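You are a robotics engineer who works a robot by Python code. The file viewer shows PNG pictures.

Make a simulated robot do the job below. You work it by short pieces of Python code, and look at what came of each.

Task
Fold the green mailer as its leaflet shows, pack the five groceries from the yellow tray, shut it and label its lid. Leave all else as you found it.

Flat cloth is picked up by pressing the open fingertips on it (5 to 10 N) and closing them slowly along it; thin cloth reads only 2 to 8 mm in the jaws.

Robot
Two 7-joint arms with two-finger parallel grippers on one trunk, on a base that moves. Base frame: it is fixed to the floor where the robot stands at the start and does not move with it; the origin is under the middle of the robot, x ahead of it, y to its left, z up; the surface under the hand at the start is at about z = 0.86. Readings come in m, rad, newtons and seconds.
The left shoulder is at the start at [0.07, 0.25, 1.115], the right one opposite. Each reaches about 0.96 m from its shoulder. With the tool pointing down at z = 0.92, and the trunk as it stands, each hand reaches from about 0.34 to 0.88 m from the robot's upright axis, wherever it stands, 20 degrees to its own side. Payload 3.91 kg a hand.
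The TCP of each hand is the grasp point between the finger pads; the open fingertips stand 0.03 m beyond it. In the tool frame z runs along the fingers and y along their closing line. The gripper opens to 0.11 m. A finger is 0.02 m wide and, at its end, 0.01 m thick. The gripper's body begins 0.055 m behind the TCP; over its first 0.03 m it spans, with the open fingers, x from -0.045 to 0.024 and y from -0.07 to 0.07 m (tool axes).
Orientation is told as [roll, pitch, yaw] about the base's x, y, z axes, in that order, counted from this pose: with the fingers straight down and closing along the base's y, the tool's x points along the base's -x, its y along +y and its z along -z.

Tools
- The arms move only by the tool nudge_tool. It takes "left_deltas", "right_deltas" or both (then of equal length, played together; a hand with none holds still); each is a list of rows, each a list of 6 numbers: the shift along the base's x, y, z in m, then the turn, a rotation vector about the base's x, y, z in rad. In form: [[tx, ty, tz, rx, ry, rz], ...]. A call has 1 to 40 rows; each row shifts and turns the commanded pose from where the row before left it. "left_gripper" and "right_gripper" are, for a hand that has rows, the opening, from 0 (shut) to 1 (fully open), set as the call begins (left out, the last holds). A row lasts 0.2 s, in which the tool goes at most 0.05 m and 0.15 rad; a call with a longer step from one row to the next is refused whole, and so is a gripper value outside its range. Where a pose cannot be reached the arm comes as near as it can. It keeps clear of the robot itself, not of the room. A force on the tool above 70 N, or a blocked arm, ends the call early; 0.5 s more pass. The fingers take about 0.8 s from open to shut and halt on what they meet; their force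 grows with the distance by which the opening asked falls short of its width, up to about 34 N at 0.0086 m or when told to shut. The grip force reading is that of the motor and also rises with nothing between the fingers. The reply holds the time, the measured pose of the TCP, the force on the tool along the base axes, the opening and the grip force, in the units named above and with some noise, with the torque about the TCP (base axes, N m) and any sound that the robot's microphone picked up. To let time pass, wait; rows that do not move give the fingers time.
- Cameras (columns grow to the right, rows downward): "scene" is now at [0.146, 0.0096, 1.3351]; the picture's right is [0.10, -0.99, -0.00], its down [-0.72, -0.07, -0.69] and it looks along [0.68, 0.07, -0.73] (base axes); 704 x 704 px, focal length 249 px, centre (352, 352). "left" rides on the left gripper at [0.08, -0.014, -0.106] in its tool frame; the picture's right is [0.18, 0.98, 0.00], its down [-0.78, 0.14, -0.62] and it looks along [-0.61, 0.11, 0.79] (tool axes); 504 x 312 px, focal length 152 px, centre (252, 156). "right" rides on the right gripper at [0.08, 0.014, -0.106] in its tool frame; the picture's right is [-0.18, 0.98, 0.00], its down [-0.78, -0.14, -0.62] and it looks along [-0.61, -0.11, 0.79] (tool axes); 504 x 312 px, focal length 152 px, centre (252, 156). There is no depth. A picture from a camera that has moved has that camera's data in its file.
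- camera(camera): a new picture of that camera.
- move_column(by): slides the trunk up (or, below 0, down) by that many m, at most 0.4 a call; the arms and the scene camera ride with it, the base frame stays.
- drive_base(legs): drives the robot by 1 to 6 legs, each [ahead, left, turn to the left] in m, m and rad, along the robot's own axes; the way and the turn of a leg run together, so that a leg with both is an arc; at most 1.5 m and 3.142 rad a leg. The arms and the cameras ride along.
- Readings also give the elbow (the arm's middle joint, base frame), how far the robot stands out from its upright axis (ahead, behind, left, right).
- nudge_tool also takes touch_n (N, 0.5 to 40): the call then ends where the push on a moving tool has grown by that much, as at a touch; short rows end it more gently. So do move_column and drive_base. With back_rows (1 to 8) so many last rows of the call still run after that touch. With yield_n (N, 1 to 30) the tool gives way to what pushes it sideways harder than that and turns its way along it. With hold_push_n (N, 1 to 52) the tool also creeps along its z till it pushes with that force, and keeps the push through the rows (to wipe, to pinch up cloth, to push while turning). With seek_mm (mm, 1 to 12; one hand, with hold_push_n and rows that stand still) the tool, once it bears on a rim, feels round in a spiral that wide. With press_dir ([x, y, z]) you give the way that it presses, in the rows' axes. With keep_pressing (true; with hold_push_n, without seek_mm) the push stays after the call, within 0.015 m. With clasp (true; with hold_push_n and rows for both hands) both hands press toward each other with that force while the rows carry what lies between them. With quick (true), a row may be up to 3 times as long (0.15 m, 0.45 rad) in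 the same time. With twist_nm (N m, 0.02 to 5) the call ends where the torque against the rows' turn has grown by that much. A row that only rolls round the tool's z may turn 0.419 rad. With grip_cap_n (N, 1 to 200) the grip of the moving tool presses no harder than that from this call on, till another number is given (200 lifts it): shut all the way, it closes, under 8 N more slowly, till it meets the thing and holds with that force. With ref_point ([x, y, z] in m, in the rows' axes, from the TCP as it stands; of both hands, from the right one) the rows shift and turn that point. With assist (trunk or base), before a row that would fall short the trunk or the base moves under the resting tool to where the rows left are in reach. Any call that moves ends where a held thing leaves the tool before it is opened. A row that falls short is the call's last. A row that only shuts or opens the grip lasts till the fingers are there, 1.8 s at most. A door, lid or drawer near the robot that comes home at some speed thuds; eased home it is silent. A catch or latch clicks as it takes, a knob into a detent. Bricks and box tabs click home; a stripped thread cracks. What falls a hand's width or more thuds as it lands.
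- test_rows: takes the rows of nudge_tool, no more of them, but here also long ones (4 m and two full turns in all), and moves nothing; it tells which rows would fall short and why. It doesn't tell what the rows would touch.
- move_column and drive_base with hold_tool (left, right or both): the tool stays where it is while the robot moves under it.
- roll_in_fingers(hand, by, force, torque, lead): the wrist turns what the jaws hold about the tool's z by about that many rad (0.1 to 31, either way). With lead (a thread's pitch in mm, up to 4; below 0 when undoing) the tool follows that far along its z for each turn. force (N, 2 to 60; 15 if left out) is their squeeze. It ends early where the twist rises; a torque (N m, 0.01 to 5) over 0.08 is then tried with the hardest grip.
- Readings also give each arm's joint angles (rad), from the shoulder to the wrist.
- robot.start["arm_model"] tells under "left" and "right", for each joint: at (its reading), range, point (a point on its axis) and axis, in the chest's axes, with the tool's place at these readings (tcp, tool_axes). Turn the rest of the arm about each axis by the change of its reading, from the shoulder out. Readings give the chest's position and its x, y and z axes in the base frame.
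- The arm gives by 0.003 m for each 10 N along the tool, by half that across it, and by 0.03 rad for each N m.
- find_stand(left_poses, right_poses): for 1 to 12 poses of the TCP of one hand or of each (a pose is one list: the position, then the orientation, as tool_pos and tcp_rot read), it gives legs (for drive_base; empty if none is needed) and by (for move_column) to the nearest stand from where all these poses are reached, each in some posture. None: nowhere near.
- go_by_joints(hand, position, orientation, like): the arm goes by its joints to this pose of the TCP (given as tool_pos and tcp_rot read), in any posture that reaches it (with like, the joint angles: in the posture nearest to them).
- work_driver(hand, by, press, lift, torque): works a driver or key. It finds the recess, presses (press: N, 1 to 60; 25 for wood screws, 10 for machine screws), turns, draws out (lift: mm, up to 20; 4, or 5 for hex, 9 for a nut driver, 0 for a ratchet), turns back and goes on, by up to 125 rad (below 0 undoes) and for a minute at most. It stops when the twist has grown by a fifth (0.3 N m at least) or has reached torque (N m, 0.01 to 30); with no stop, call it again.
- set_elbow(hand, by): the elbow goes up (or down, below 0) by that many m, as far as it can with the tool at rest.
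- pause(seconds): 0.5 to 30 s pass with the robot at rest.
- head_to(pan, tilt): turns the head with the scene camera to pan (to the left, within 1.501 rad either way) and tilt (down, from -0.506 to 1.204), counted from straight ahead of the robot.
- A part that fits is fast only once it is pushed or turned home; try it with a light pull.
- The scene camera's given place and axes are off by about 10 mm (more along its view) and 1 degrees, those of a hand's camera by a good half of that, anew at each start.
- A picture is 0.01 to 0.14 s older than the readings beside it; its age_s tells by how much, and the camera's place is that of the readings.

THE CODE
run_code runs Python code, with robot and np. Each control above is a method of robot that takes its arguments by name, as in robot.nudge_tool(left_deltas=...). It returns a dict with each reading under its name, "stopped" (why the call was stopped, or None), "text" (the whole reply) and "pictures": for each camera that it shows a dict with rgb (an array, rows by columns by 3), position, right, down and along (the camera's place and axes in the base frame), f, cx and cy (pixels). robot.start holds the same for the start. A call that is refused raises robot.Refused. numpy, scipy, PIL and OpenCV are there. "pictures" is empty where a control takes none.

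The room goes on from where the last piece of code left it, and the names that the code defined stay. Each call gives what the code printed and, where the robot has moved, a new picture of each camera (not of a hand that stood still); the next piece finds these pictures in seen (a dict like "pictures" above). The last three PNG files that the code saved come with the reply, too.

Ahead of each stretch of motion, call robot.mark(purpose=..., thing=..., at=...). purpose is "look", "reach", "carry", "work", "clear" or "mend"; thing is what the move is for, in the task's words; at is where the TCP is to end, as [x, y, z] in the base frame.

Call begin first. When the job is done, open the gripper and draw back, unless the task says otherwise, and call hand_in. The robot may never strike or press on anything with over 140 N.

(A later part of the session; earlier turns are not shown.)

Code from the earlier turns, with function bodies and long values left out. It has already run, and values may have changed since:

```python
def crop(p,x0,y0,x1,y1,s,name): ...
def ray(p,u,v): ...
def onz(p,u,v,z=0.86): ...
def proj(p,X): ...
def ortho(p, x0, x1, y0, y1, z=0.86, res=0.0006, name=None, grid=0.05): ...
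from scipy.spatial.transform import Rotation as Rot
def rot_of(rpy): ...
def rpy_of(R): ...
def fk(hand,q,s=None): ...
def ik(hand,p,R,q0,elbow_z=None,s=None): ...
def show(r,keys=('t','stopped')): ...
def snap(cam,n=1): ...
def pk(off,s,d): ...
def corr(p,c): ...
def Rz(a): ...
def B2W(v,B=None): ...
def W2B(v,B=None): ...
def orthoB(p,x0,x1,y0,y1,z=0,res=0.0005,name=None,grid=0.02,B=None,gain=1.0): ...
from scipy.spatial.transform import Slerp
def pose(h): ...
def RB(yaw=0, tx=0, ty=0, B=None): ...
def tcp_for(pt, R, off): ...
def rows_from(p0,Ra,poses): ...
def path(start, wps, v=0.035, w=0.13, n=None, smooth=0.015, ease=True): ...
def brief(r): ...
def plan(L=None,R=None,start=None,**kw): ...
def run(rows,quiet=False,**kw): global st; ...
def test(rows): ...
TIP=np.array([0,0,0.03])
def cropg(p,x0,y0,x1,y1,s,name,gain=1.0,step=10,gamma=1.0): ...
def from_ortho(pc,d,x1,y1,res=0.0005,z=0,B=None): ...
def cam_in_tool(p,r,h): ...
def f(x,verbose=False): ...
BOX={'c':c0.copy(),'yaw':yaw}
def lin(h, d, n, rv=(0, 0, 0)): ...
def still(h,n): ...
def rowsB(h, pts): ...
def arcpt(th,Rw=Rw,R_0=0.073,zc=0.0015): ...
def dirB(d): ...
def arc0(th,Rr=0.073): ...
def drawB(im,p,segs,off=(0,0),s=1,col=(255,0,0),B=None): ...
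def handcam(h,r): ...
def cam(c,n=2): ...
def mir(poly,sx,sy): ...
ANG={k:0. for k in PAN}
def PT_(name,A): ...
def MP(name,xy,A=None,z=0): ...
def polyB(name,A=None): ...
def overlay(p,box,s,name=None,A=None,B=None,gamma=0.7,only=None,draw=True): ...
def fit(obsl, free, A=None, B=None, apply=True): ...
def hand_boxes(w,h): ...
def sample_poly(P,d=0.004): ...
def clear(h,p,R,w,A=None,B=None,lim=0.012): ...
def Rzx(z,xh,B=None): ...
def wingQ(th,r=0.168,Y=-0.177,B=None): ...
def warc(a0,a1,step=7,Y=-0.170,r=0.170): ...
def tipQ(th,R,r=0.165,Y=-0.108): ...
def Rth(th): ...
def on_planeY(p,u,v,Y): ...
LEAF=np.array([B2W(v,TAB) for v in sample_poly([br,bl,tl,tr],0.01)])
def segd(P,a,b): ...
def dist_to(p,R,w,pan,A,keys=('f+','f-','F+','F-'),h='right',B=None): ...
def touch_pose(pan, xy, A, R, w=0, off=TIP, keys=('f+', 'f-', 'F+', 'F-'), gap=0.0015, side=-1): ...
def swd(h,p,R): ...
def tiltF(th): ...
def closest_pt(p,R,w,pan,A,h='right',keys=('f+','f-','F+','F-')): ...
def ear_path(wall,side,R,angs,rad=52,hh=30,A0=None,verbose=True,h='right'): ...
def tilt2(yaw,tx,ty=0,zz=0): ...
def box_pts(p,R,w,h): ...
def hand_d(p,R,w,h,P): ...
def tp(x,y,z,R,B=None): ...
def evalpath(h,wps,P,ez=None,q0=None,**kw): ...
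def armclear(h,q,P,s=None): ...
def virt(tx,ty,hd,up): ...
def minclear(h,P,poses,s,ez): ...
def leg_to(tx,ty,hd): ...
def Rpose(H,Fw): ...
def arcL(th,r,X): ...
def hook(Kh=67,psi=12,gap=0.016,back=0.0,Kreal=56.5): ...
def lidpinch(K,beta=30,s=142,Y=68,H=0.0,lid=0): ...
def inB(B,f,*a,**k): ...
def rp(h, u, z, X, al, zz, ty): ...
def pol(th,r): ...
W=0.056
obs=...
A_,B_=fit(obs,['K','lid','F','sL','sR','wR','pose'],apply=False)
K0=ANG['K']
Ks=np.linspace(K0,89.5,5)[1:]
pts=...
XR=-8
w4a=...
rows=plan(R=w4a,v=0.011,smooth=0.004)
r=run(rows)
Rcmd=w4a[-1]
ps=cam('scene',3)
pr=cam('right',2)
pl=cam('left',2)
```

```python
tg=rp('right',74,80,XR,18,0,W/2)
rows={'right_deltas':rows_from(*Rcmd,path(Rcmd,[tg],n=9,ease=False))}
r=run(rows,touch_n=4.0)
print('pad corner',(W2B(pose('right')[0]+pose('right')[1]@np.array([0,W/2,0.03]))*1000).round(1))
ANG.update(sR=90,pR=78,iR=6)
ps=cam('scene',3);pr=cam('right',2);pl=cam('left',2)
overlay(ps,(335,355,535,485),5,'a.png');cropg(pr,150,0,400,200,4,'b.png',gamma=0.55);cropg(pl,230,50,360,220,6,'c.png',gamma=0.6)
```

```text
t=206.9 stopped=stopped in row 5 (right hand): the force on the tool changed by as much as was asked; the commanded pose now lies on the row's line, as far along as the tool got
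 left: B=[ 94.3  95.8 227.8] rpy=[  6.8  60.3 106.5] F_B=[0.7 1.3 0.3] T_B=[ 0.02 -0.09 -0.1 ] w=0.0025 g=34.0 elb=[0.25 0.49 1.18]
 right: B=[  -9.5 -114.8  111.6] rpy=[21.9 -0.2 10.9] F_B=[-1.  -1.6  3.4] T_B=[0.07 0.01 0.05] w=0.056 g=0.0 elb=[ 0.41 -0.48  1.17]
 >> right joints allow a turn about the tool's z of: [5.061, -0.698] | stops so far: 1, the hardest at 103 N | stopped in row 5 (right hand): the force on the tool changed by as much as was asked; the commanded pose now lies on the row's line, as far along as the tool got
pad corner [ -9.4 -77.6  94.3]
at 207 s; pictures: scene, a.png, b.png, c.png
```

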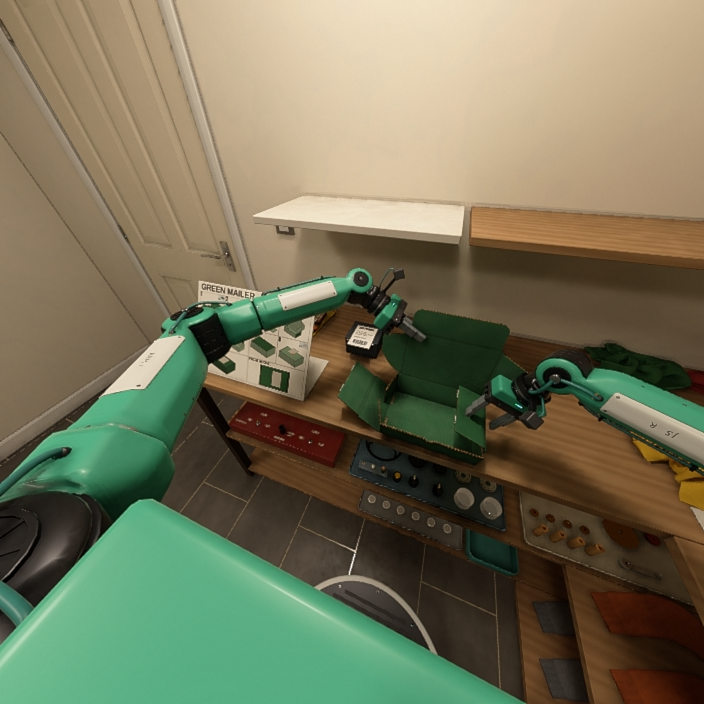

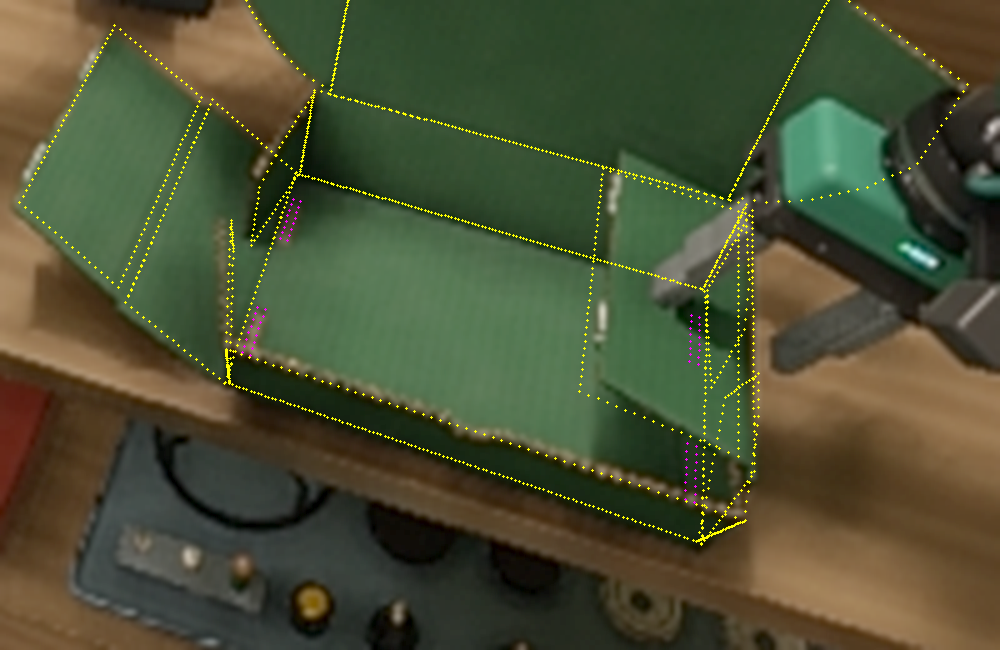

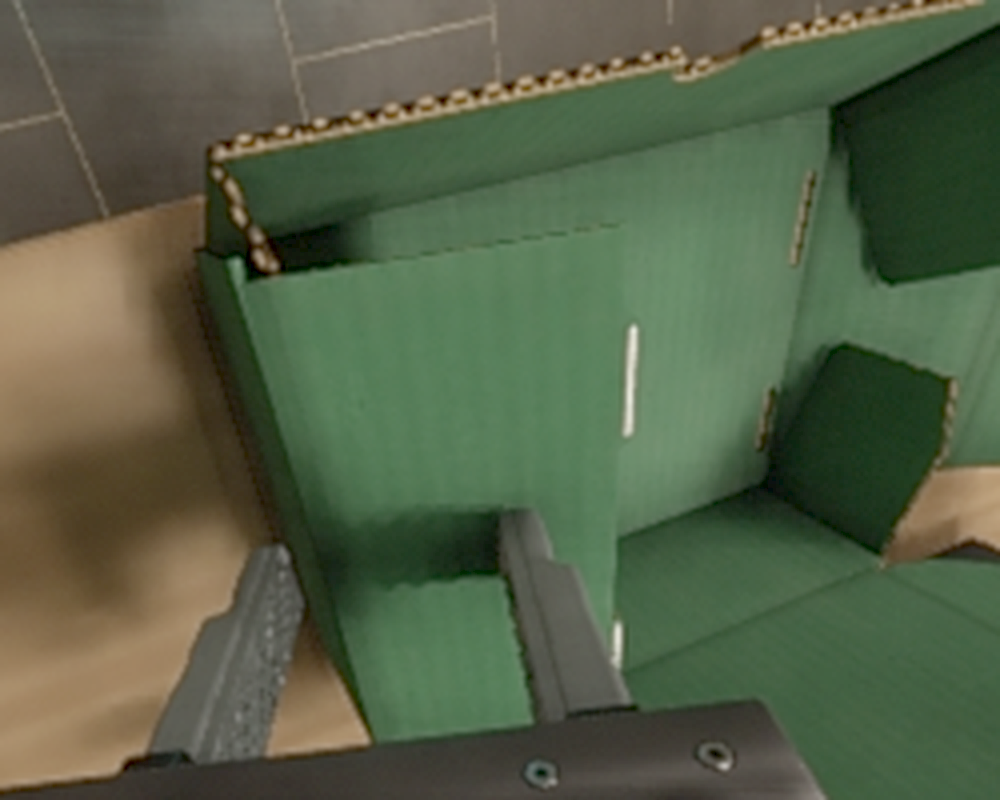

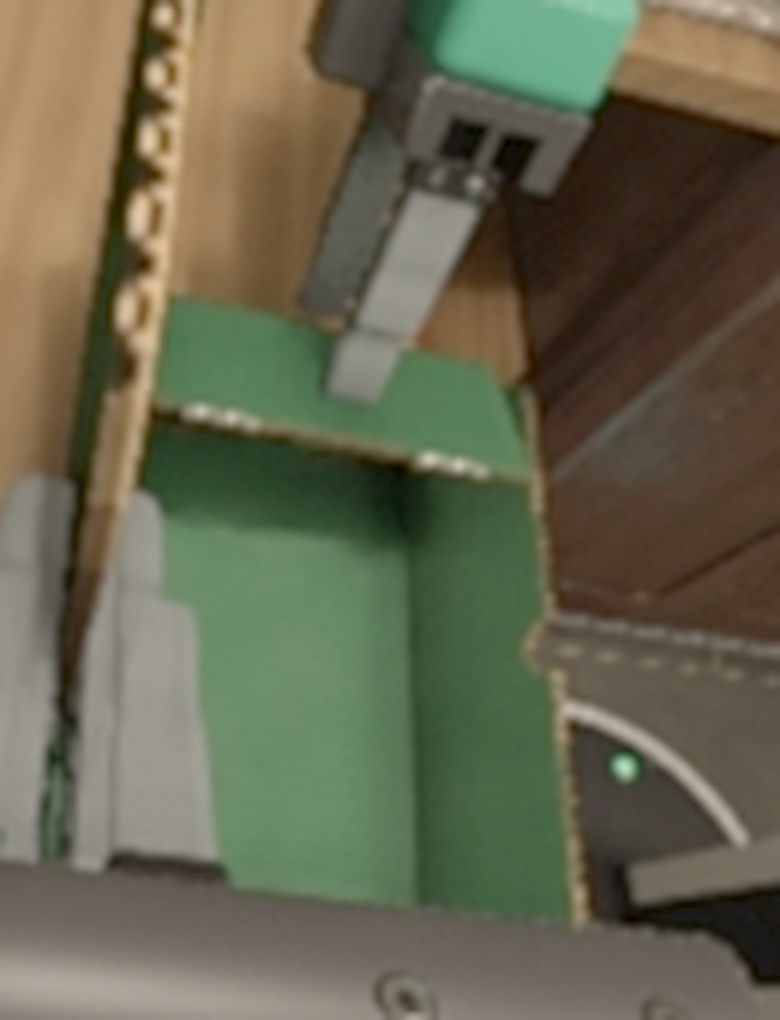

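```python
def Fpinch(F,h=24,Y=85,dz=0.0):
    A=dict(ANG,F=F,base=0); Rn,_=PT_('F',A); R=Rzx(Rn[:,0],[0,-1,0])
    return tcp_for(B2W(MP('F',(-79-h,Y),A)+[0,0,dz]),R,TIP),R
ANG.update(pR=66,iR=5,eFR=108,F=72)
pL,RLc=pose('left'); RF=Fpinch(72)[1]
S=Slerp([0,1],Rot.from_matrix([RLc,RF]))
w5=[(pL-RLc[:,2]*0.062+Rz(BOX['yaw'])@np.array([0.004,0,0]),RLc),tp(0.03,0.125,0.225,S(0.25).as_matrix()),tp(-0.095,0.092,0.135,S(0.85).as_matrix()),Fpinch(72,h=98),Fpinch(72,h=24)]
for p,R in path(pose('left'),w5,v=0.033): print((W2B(p+R@TIP)*1000).round(),clear('left',p,R,0.036,dict(ANG,K=84),lim=0.012))
evalpath('left',w5+[Fpinch(91)],LEAF)
test(plan(L=w5+[Fpinch(91)]))
PR=box_pts(*rp('right',74,42,-8,0,0,W/2),W,'right')
print('hand-hand',hand_d(*Fpinch(91),0.003,'left',PR))
```

```text
[ 95.  84. 221.] {'f-:lid': 10, 'F-:lid': 10, 'f-:tuck': 10, 'F-:tuck': 10, 'f-:wL': 11, 'F-:wL': 11}
[ 98. 112. 237.] {'f-:tuck': 12}
[ 81. 124. 238.] {}
[ 50. 124. 230.] {}
[ 21. 122. 218.] {}
[ -3. 116. 200.] {}
[-27. 109. 182.] {}
[-51. 103. 165.] {}
[-75.  97. 148.] {}
[-96.  91. 129.] {}
[-106.   87.  100.] {}
[-102.   85.   69.] {}
[-91.  85.  38.] {}
[-86.  85.  23.] {}
ez None min upper/fore/hand [0.154 0.048 0.055] elbow z 1.05 1.27 q5 0.78 2.34 q6 -1.79 -0.98 q7 2.01 3.0 err 0.0
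{'left_deltas': 17} every row is in reach
hand-hand 0.010467449746214172
at 207 s; pictures: scene
```

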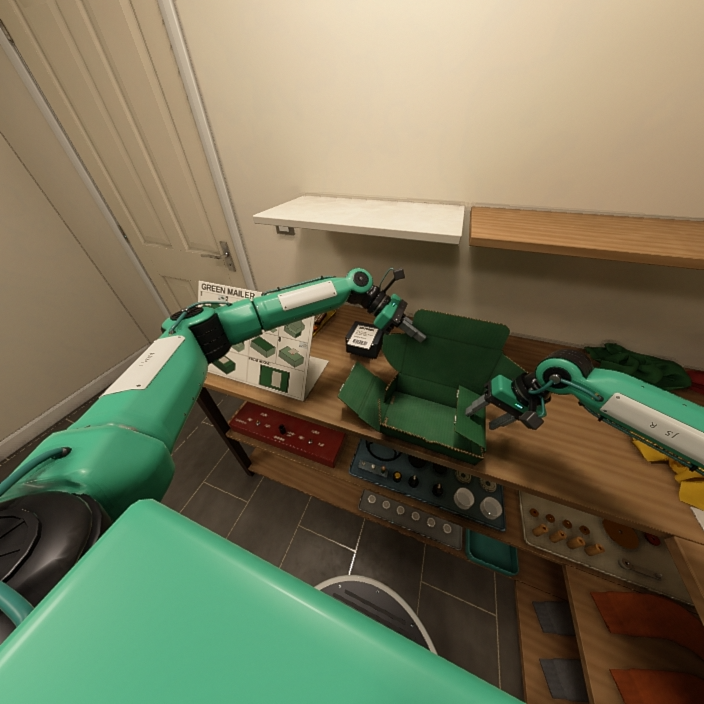

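```python
def Epinch(F,h=28,e=30,dz=0.0):
    A=dict(ANG,F=F,base=0,eFL=90); Rn,_=PT_('F',A); R=Rzx(Rn[:,0],[-1,0,0])
    return tcp_for(B2W(MP('eFL',(-79-h,120.5+e),A)+[0,0,dz]),R,TIP),R
RF=Epinch(72)[1]
S=Slerp([0,1],Rot.from_matrix([RLc,RF])); print(np.degrees(Rot.from_matrix(RF@RLc.T).magnitude()))
w5=[(pL-RLc[:,2]*0.062+Rz(BOX['yaw'])@np.array([0.004,0,0]),RLc),tp(0.035,0.130,0.225,S(0.25).as_matrix()),tp(-0.068,0.124,0.135,S(0.9).as_matrix()),Epinch(72,h=95),Epinch(72)]
for p,R in path(pose('left'),w5,v=0.033,w=0.14): print((W2B(p+R@TIP)*1000).round(),clear('left',p,R,0.044,dict(ANG,K=84,eFL=74),lim=0.012))
evalpath('left',w5+[Epinch(91)],LEAF);evalpath('left',w5+[Epinch(91)],LEAF,ez=1.1)
test(plan(L=w5+[Epinch(91)]))
print('hand-hand',hand_d(*Epinch(91),0.003,'left',PR))
```

```text
115.20985600063644
[ 95.  83. 221.] {}
[ 98. 111. 236.] {}
[ 90. 124. 241.] {}
[ 72. 126. 236.] {'f-:tuck': 11}
[ 55. 128. 231.] {}
[ 39. 129. 226.] {}
[ 26. 129. 217.] {}
[ 14. 129. 207.] {}
[  3. 128. 197.] {}
[ -8. 128. 187.] {}
[-19. 127. 178.] {}
[-29. 127. 169.] {}
[-39. 126. 160.] {}
[-49. 126. 151.] {}
[-59. 125. 142.] {}
[-69. 124. 131.] {}
[-77. 122. 109.] {}
[-74. 121.  81.] {}
[-64. 121.  51.] {'f+:eFL': 10, 'F+:eFL': 10}
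[-59. 120.  36.] {'f+:eFL': 10, 'F+:eFL': 10, 'f+:sL': 8}
ez None min upper/fore/hand [0.194 0.048 0.055] elbow z 1.18 1.25 q5 1.03 2.34 q6 -1.37 -1.05 q7 1.26 2.03 err 0.0
ez 1.1 min upper/fore/hand [0.169 0.037 0.055] elbow z 1.1 1.1 q5 0.88 1.96 q6 -1.77 -1.26 q7 1.18 2.17 err 0.0
{'left_deltas': 23} every row is in reach
hand-hand 0.0785
at 207 s; pictures: scene
```

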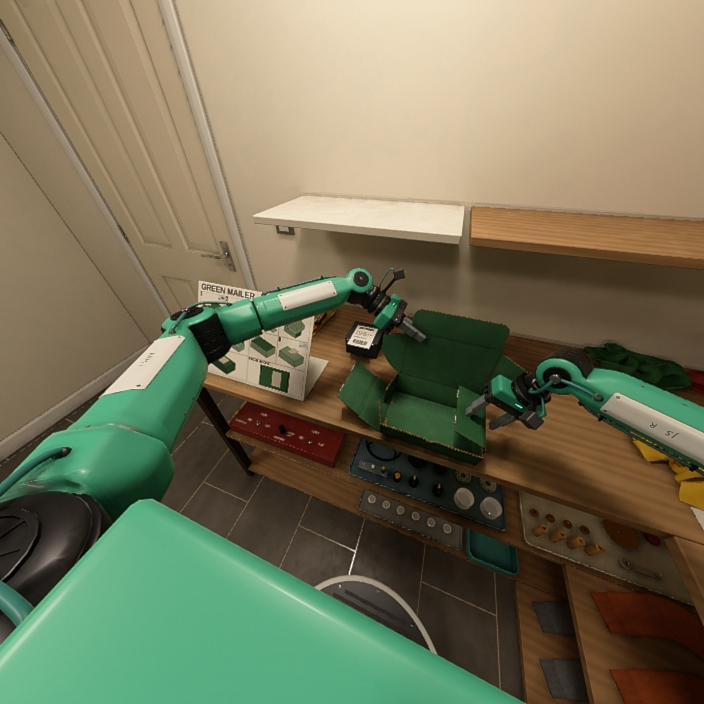

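```python
w5[-1]=Epinch(72,h=32)
P5=path(pose('left'),w5,v=0.033,w=0.14); rows5=rows_from(*pose('left'),P5)
robot.mark(purpose='reach',thing='front wall of the green mailer (by its left ear)',at=[float(a) for a in w5[-1][0]])
r=run({'left_deltas':[[0.]*6]+rows5[:3]},left_gripper=0.4)
ps=cam('scene',3);pr=cam('right',2);pl=cam('left',2)
overlay(ps,(335,295,535,485),4,'a.png');cropg(pr,150,0,400,200,4,'b.png',gamma=0.55);overlay(pl,(0,0,504,312),2,'c.png',gamma=0.6)
```

```text
t=208.4 stopped=None
 left: B=[ 92.1 150.1 258.1] rpy=[  2.8  58.2 100.4] F_B=[ 0.2 -0.7 -0.4] T_B=[-0.02  0.    0.  ] w=0.0439 g=0.1 elb=[0.23 0.51 1.19]
 right: B=[  -9.4 -114.7  111.3] rpy=[21.4  0.1 10.8] F_B=[-0.8 -0.8  3.4] T_B=[0.17 0.02 0.01] w=0.0565 g=0.4 elb=[ 0.41 -0.48  1.17]
 >> left joints allow a turn about the tool's z of: [5.061, -1.222] | stops so far: 1, the hardest at 103 N
at 208 s; pictures: scene, left, a.png, b.png, c.png
```

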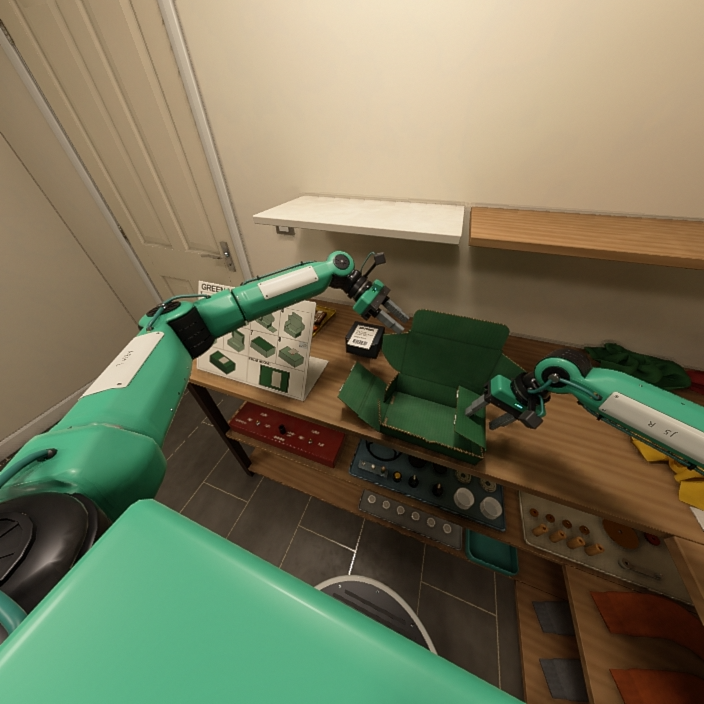

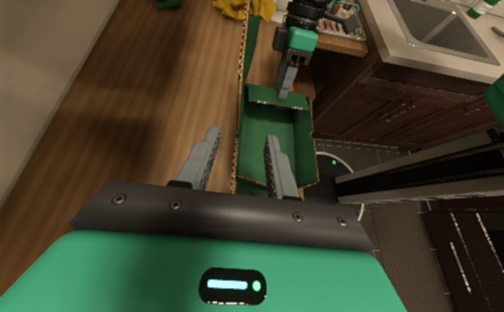

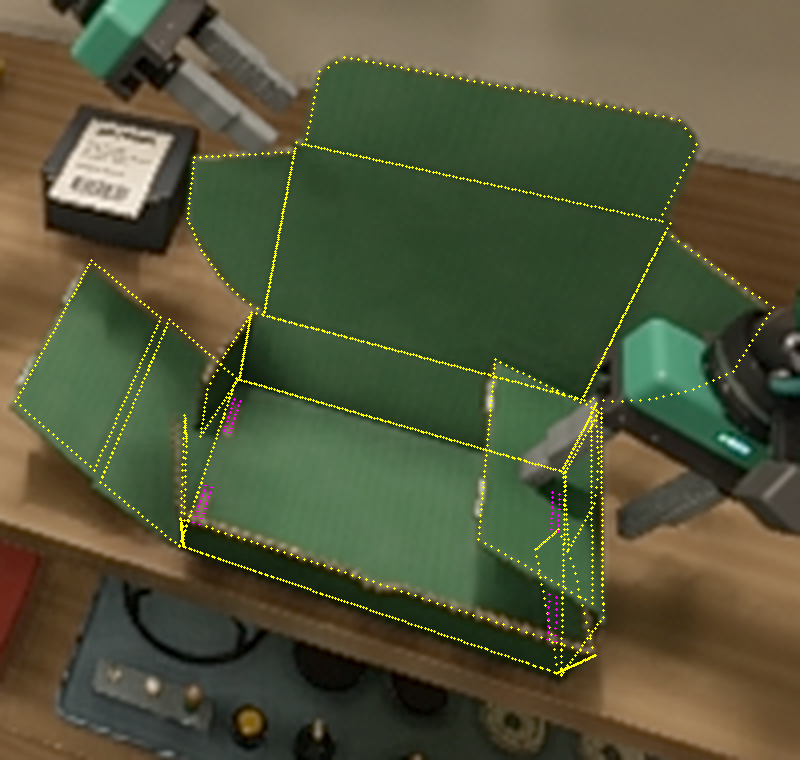

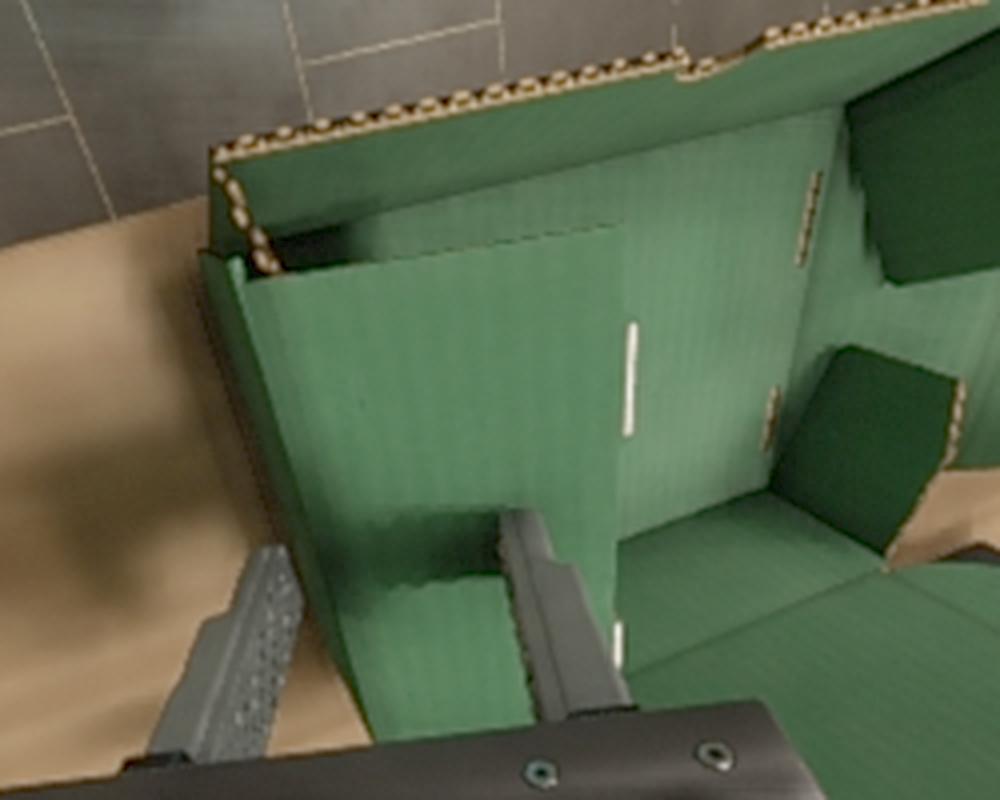

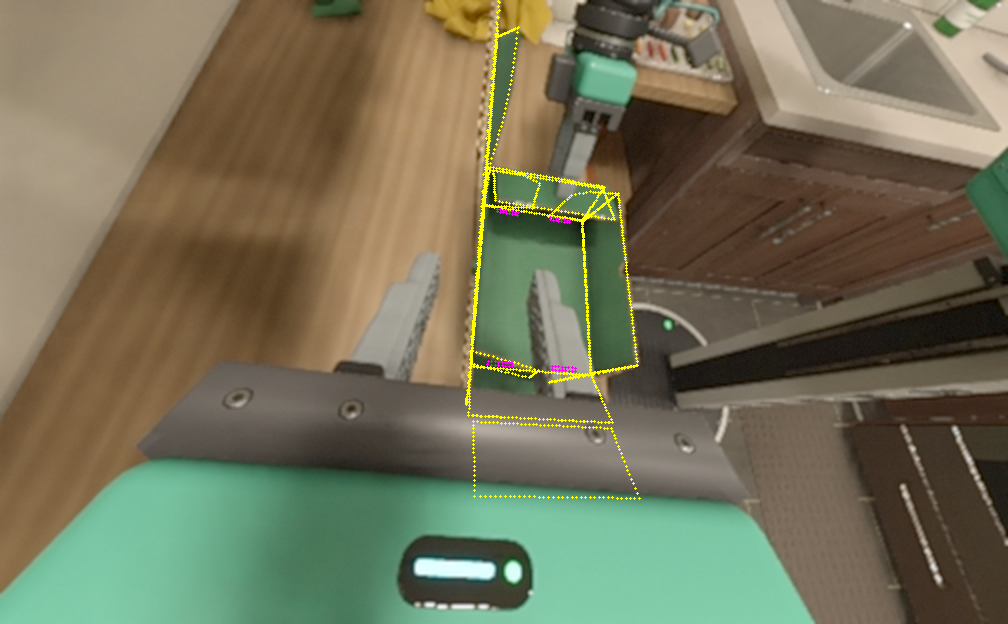

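```python
r=run({'left_deltas':rows5[3:]}); Lcmd=w5[-1]
ps=cam('scene',3);pr=cam('right',2);pl=cam('left',2)
overlay(ps,(335,295,535,485),4,'a.png');overlay(pr,(150,0,450,200),3,'b.png',gamma=0.55);overlay(pl,(0,0,504,312),2,'c.png',gamma=0.6)
```

```text
t=212.2 stopped=None
 left: B=[-68.4 120.   69.7] rpy=[  0.1 -17.7  11.1] F_B=[-0.4 -0.1 -0.6] T_B=[-0.02  0.   -0.04] w=0.0439 g=0.1 elb=[0.26 0.47 1.21]
 right: B=[  -9.4 -114.8  111.2] rpy=[21.4  0.2 10.8] F_B=[ 0.2 -0.4  4.1] T_B=[ 0.14 -0.03 -0.01] w=0.0565 g=0.7 elb=[ 0.41 -0.48  1.17]
 >> left joints allow a turn about the tool's z of: [4.887, -2.269] | stops so far: 1, the hardest at 103 N
at 212 s; pictures: scene, left, a.png, b.png, c.png
```

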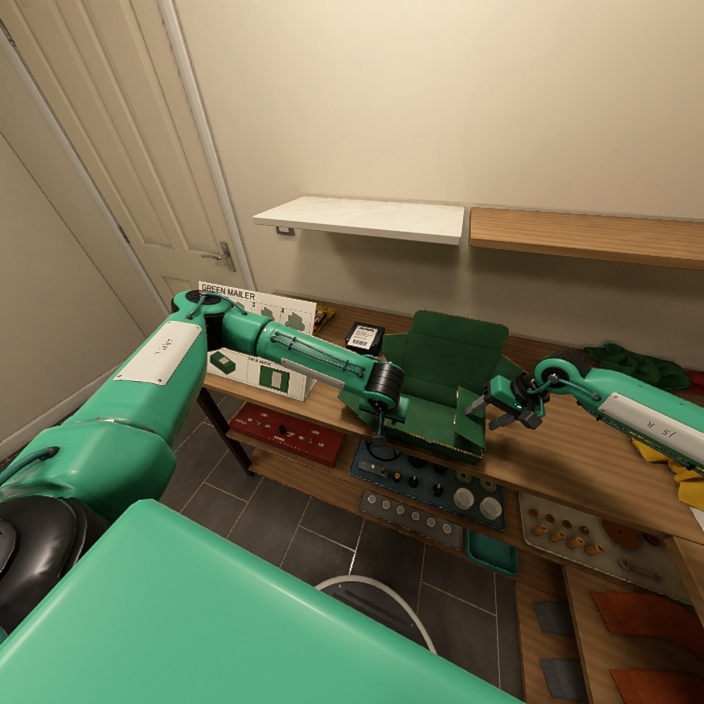

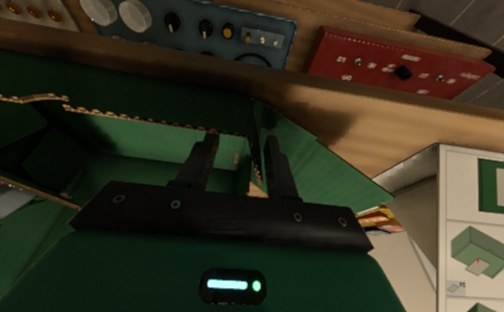

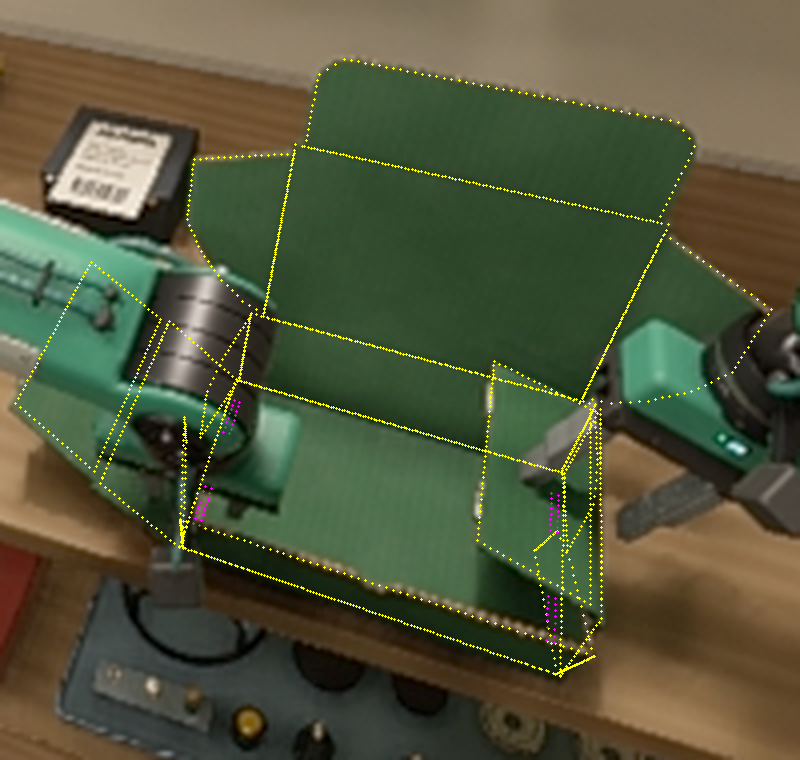

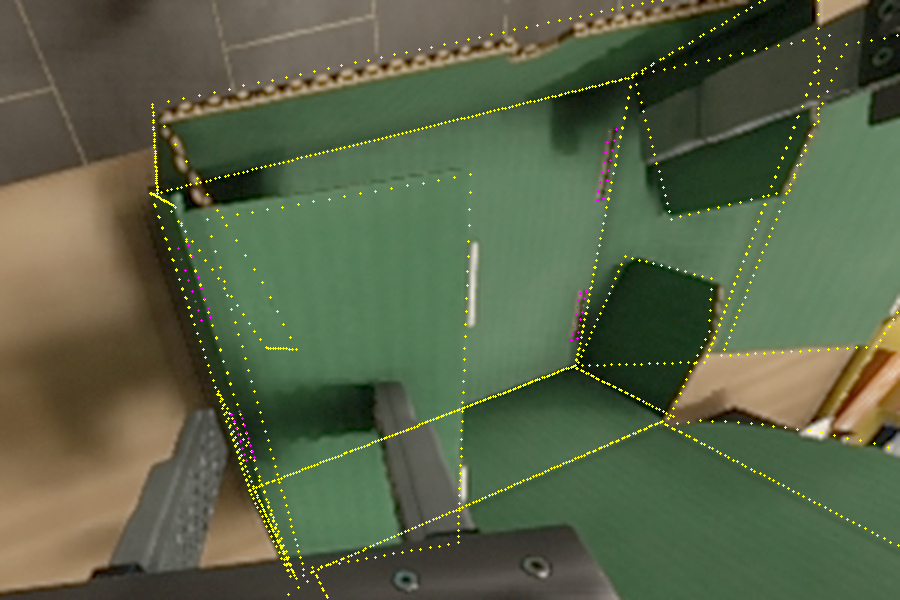

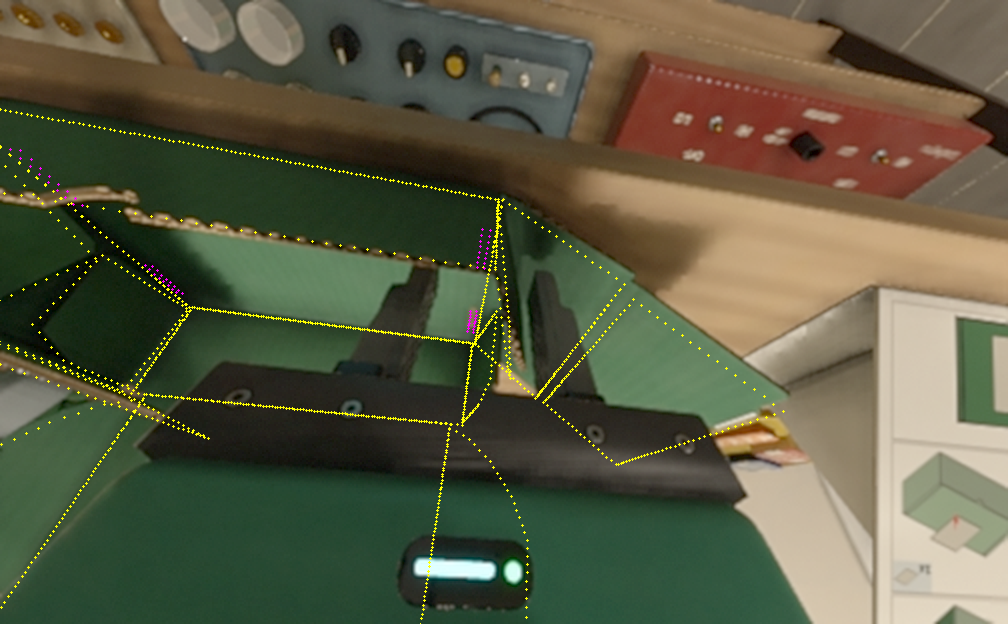

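```python
PL=[Epinch(F,h=32,dz=-0.0003*(F-72)/17) for F in(74.5,79,83.5,87,89)]
robot.mark(purpose='work',thing='front wall of the green mailer',at=[float(a) for a in PL[-1][0]])
r=run({'left_deltas':[[0.]*6]*4+rows_from(*Lcmd,PL)+[[0.]*6]*2},left_gripper=0.0); Lcmd=PL[-1]
print(r['left_mean force'],r['right_mean force'])
ANG.update(F=90,eFL=90,eFR=90)
ps=cam('scene',3);pr=cam('right',2);pl=cam('left',2)
overlay(ps,(335,295,535,485),4,'a.png');overlay(pr,(150,0,450,200),3,'b.png',gamma=0.55);overlay(pl,(0,0,504,312),2,'c.png',gamma=0.6)
```

```text
t=215.5 stopped=None
 left: B=[-49.9 122.5  64.2] rpy=[-0.1 -1.4 10.9] F_B=[-1.   1.7  1.1] T_B=[ 0.18 -0.32  0.05] w=0.0022 g=34.0 elb=[0.27 0.47 1.21]
 right: B=[  -8.5 -116.1  111. ] rpy=[21.3  0.2 10.8] F_B=[ 0.3 -0.4  1.8] T_B=[ 0.07 -0.03 -0.02] w=0.056 g=0.1 elb=[ 0.41 -0.48  1.17]
 >> left joints allow a turn about the tool's z of: [4.189, -1.745] | stops so far: 1, the hardest at 103 N
[-0.46, 0.85, 0.39] [0.28, -0.15, 2.22]
at 216 s; pictures: scene, left, a.png, b.png, c.png
```

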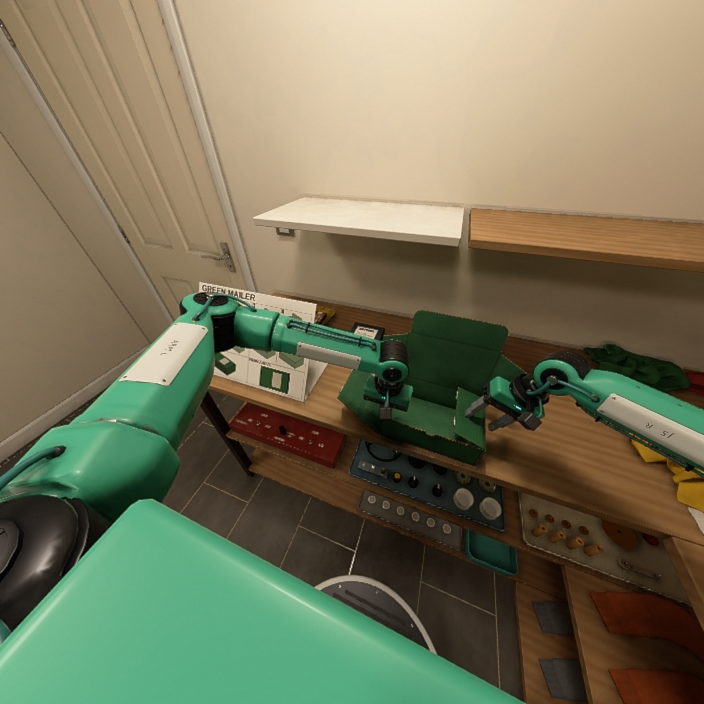

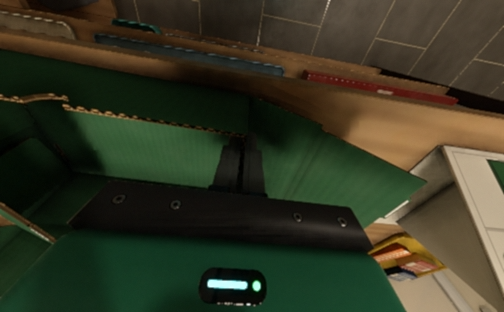

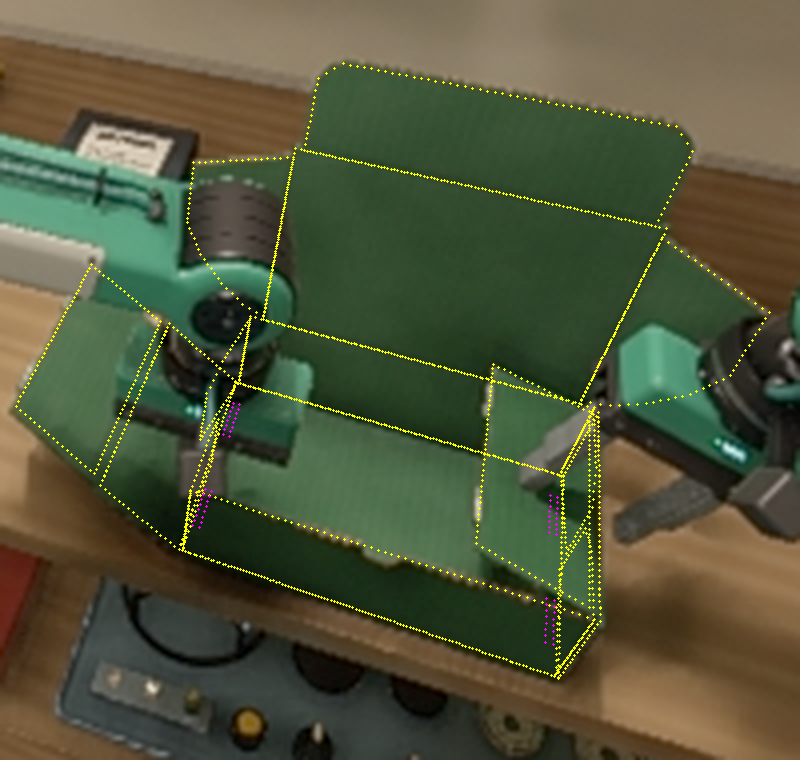

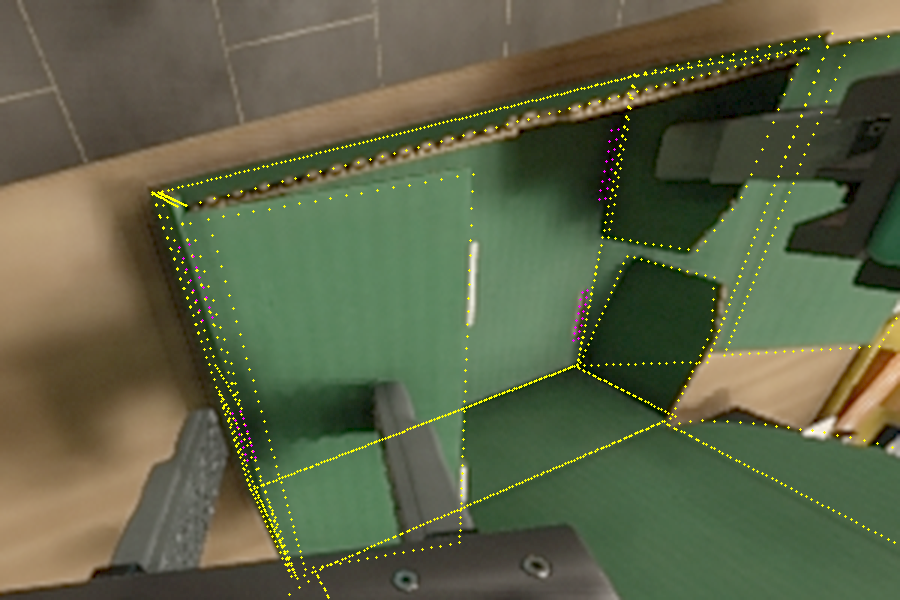

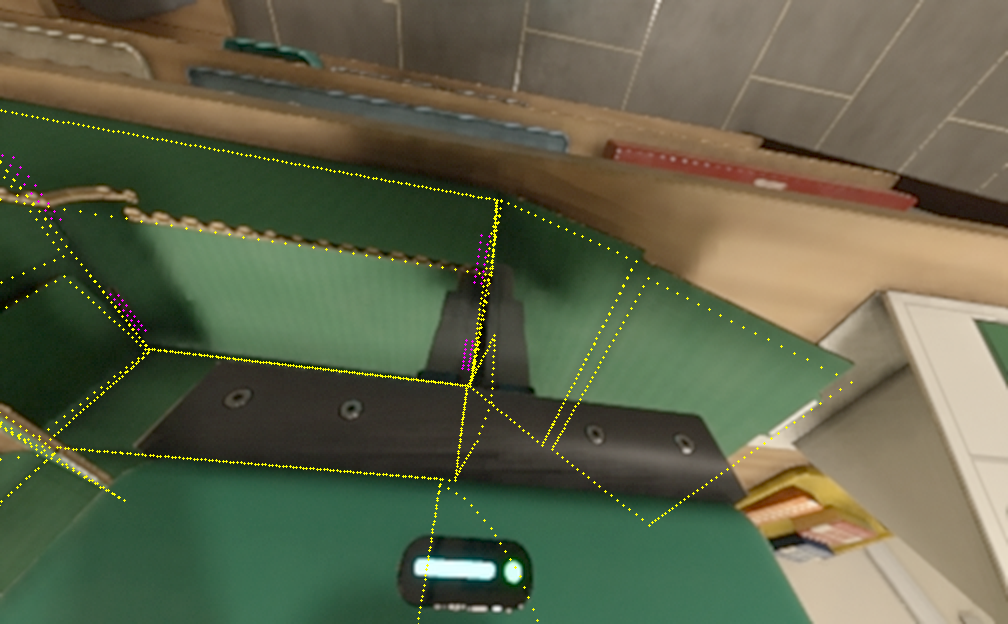

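```python
w6=[rp('right',74,80,XR,17,0,W/2),rp('right',72.5,68,XR,10,0,W/2),rp('right',72,56,XR,4,0,W/2)]
rows=plan(R=w6,v=0.008,smooth=0.003); n=len(rows['right_deltas'])
rows['right_deltas']+=[[0.]*6]*2
rows['left_deltas']=[[0,0,-0.0015,0,0,0]]+[[0.]*6]*(n+1)
robot.mark(purpose='work',thing='right inner wall of the green mailer',at=[float(a) for a in rp('right',114,14,XR,0,0,0.005)[0]])
r=run(rows); Rcmd=w6[-1]
print(r['left_mean force'],r['right_mean force'])
ANG.update(pR=100,iR=15)
ps=cam('scene',3);pr=cam('right',2);pl=cam('left',2)
overlay(ps,(335,355,535,485),5,'a.png');overlay(pr,(150,20,400,200),4,'b.png',gamma=0.55);cropg(pl,0,60,200,260,4,'c.png',gamma=0.55)
```

```text
t=217.0 stopped=None
 left: B=[-50.5 121.4  64.1] rpy=[-0.2 -1.8 10.8] F_B=[-3.   1.4  5.4] T_B=[ 0.11 -0.47 -0.06] w=0.0022 g=33.4 elb=[0.28 0.46 1.21]
 right: B=[  -9.4 -100.1   84.5] rpy=[ 4.  -0.3 10.9] F_B=[0.7 0.1 2.3] T_B=[ 0.07 -0.03  0.01] w=0.056 g=0.1 elb=[ 0.44 -0.42  1.18]
 >> left joints allow a turn about the tool's z of: [4.189, -1.745] | right joints allow a turn about the tool's z of: [5.061, -0.873] | stops so far: 1, the hardest at 103 N
[-3.65, 1.81, 5.01] [0.46, 0.38, 3.1]
at 217 s; pictures: scene, right, a.png, b.png, c.png
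```

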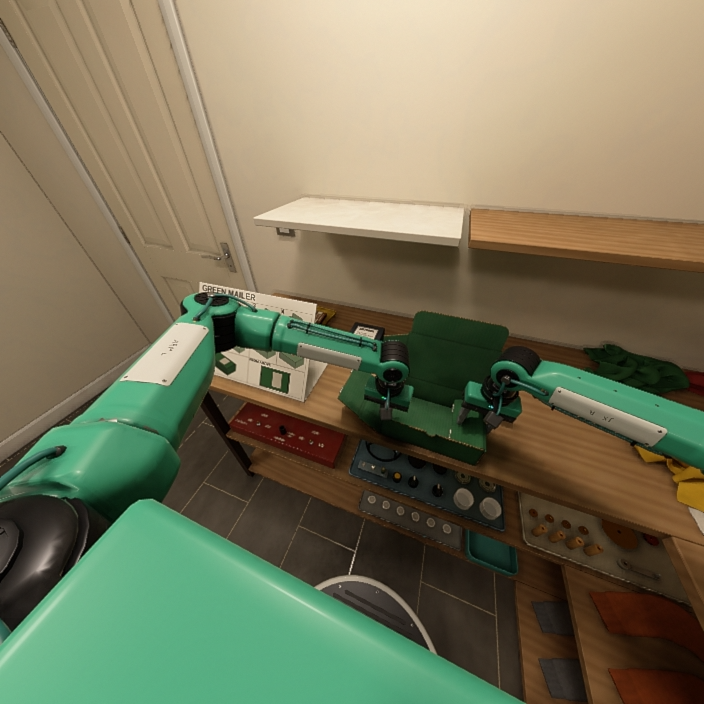

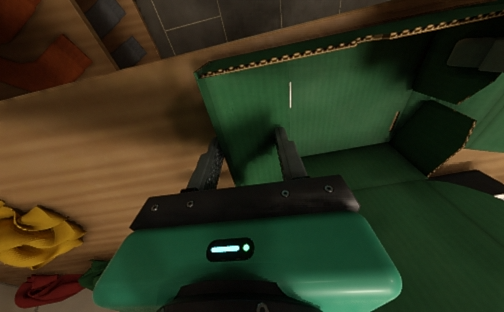

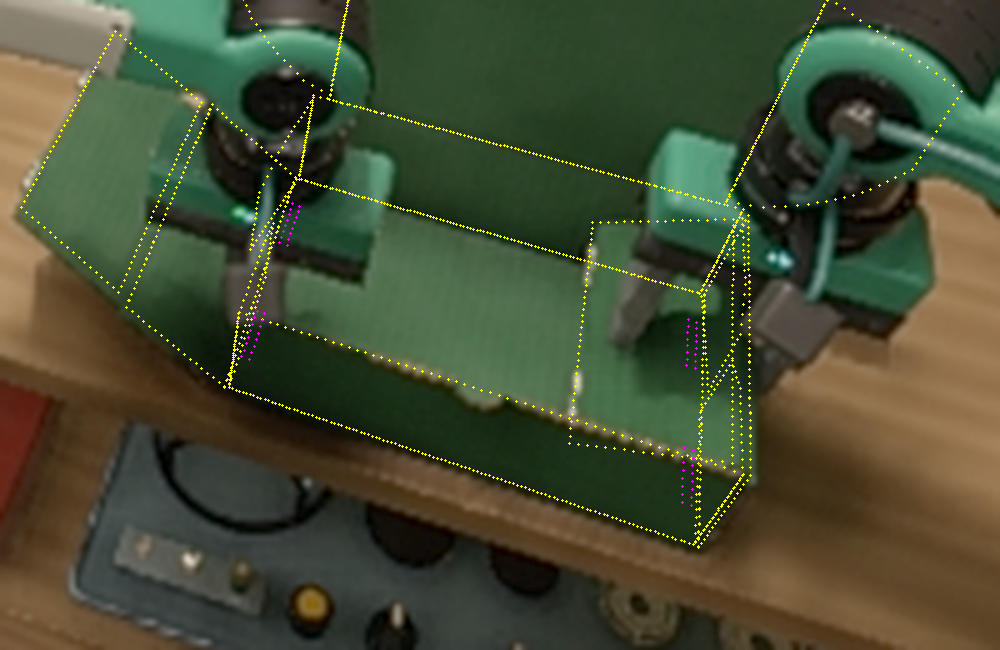

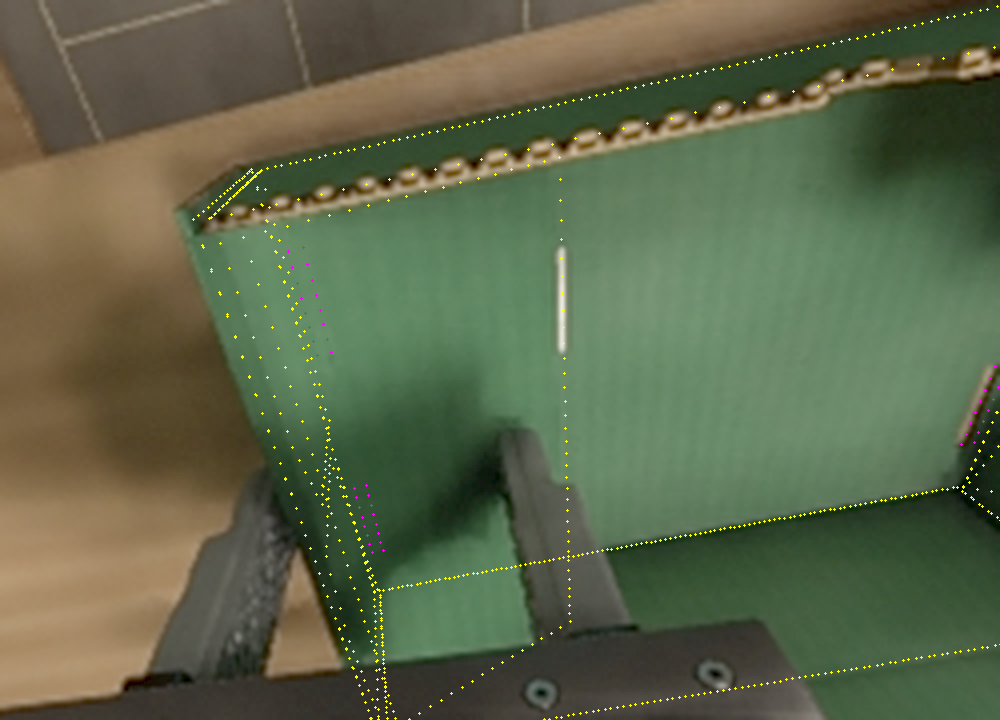

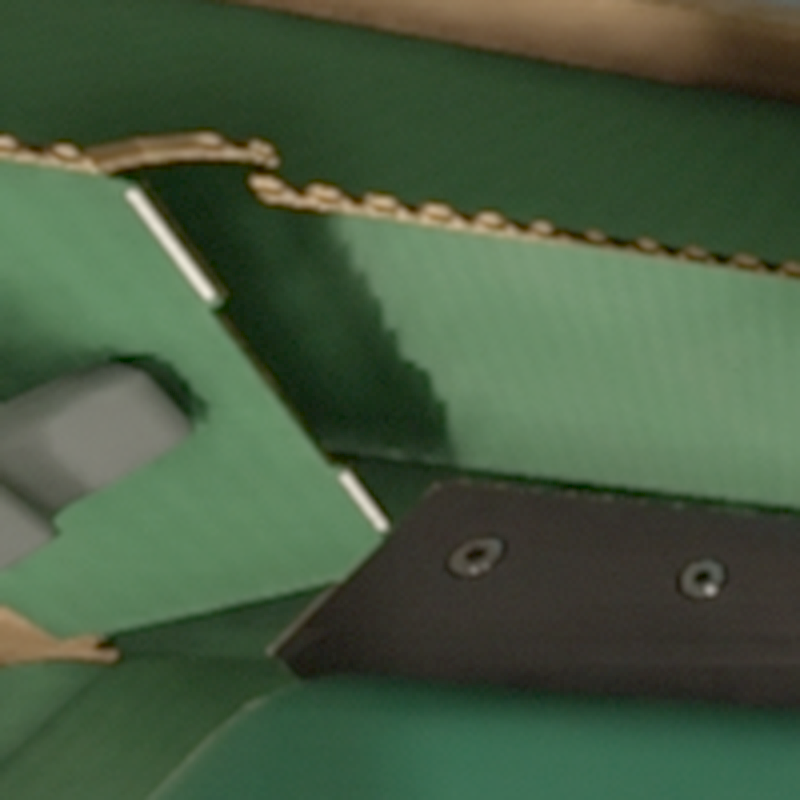

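```python
def step(h,wps,w=None,v=0.008,tail=0,**kw):
    global Rcmd,Lcmd
    c=Rcmd if h=='right' else Lcmd
    rows={h+'_deltas':rows_from(*c,path(c,wps,v=v,smooth=0.003,ease=False))+[[0.]*6]*tail}
    if w is not None: kw[h+'_gripper']=w/0.11
    r=run(rows,**kw)
    if h=='right': Rcmd=wps[-1]
    else: Lcmd=wps[-1]
    return r
r=step('right',[rp('right',74,42,XR,0,0,W/2)])
ok=lambda r,h='right',lim=14: r['stopped'] is None and np.linalg.norm(r[h+'_ft_force'])<lim
if ok(r): r=step('right',[rp('right',87,27,XR,0,0,0.022)],w=0.044)
ANG.update(pR=110,iR=42)
ps=cam('scene',3);pr=cam('right',2);pl=cam('left',2)
overlay(ps,(335,355,535,485),5,'a.png');overlay(pr,(150,20,400,200),4,'b.png',gamma=0.55);cropg(pl,0,60,200,260,4,'c.png',gamma=0.55)
```

```text
t=217.8 stopped=None
 left: B=[-50.4 121.3  64.1] rpy=[-0.3 -1.8 10.8] F_B=[-2.8  1.8  4.7] T_B=[ 0.15 -0.48 -0.03] w=0.0022 g=34.1 elb=[0.28 0.46 1.21]
 right: B=[  -8.4 -100.2   72. ] rpy=[-0.1 -0.3 11.1] F_B=[1.2 1.2 1.6] T_B=[ 0.09  0.01 -0.02] w=0.0562 g=0.1 elb=[ 0.44 -0.41  1.18]
 >> right joints allow a turn about the tool's z of: [5.236, -1.047] | stops so far: 1, the hardest at 103 N
t=218.7 stopped=None
 left: B=[-50.  121.1  64.1] rpy=[-0.1 -1.7 10.8] F_B=[-1.   0.5  4. ] T_B=[-0.   -0.38  0.  ] w=0.0022 g=34.2 elb=[0.28 0.46 1.21]
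 right: B=[  -8.2 -106.2   56. ] rpy=[ 0.1 -0.2 11. ] F_B=[-0.   1.5  1.8] T_B=[ 0.1   0.03 -0.01] w=0.0442 g=1.1 elb=[ 0.44 -0.42  1.17]
 >> right joints allow a turn about the tool's z of: [5.236, -0.873] | stops so far: 1, the hardest at 103 N
at 219 s; pictures: scene, right, a.png, b.png, c.png
```

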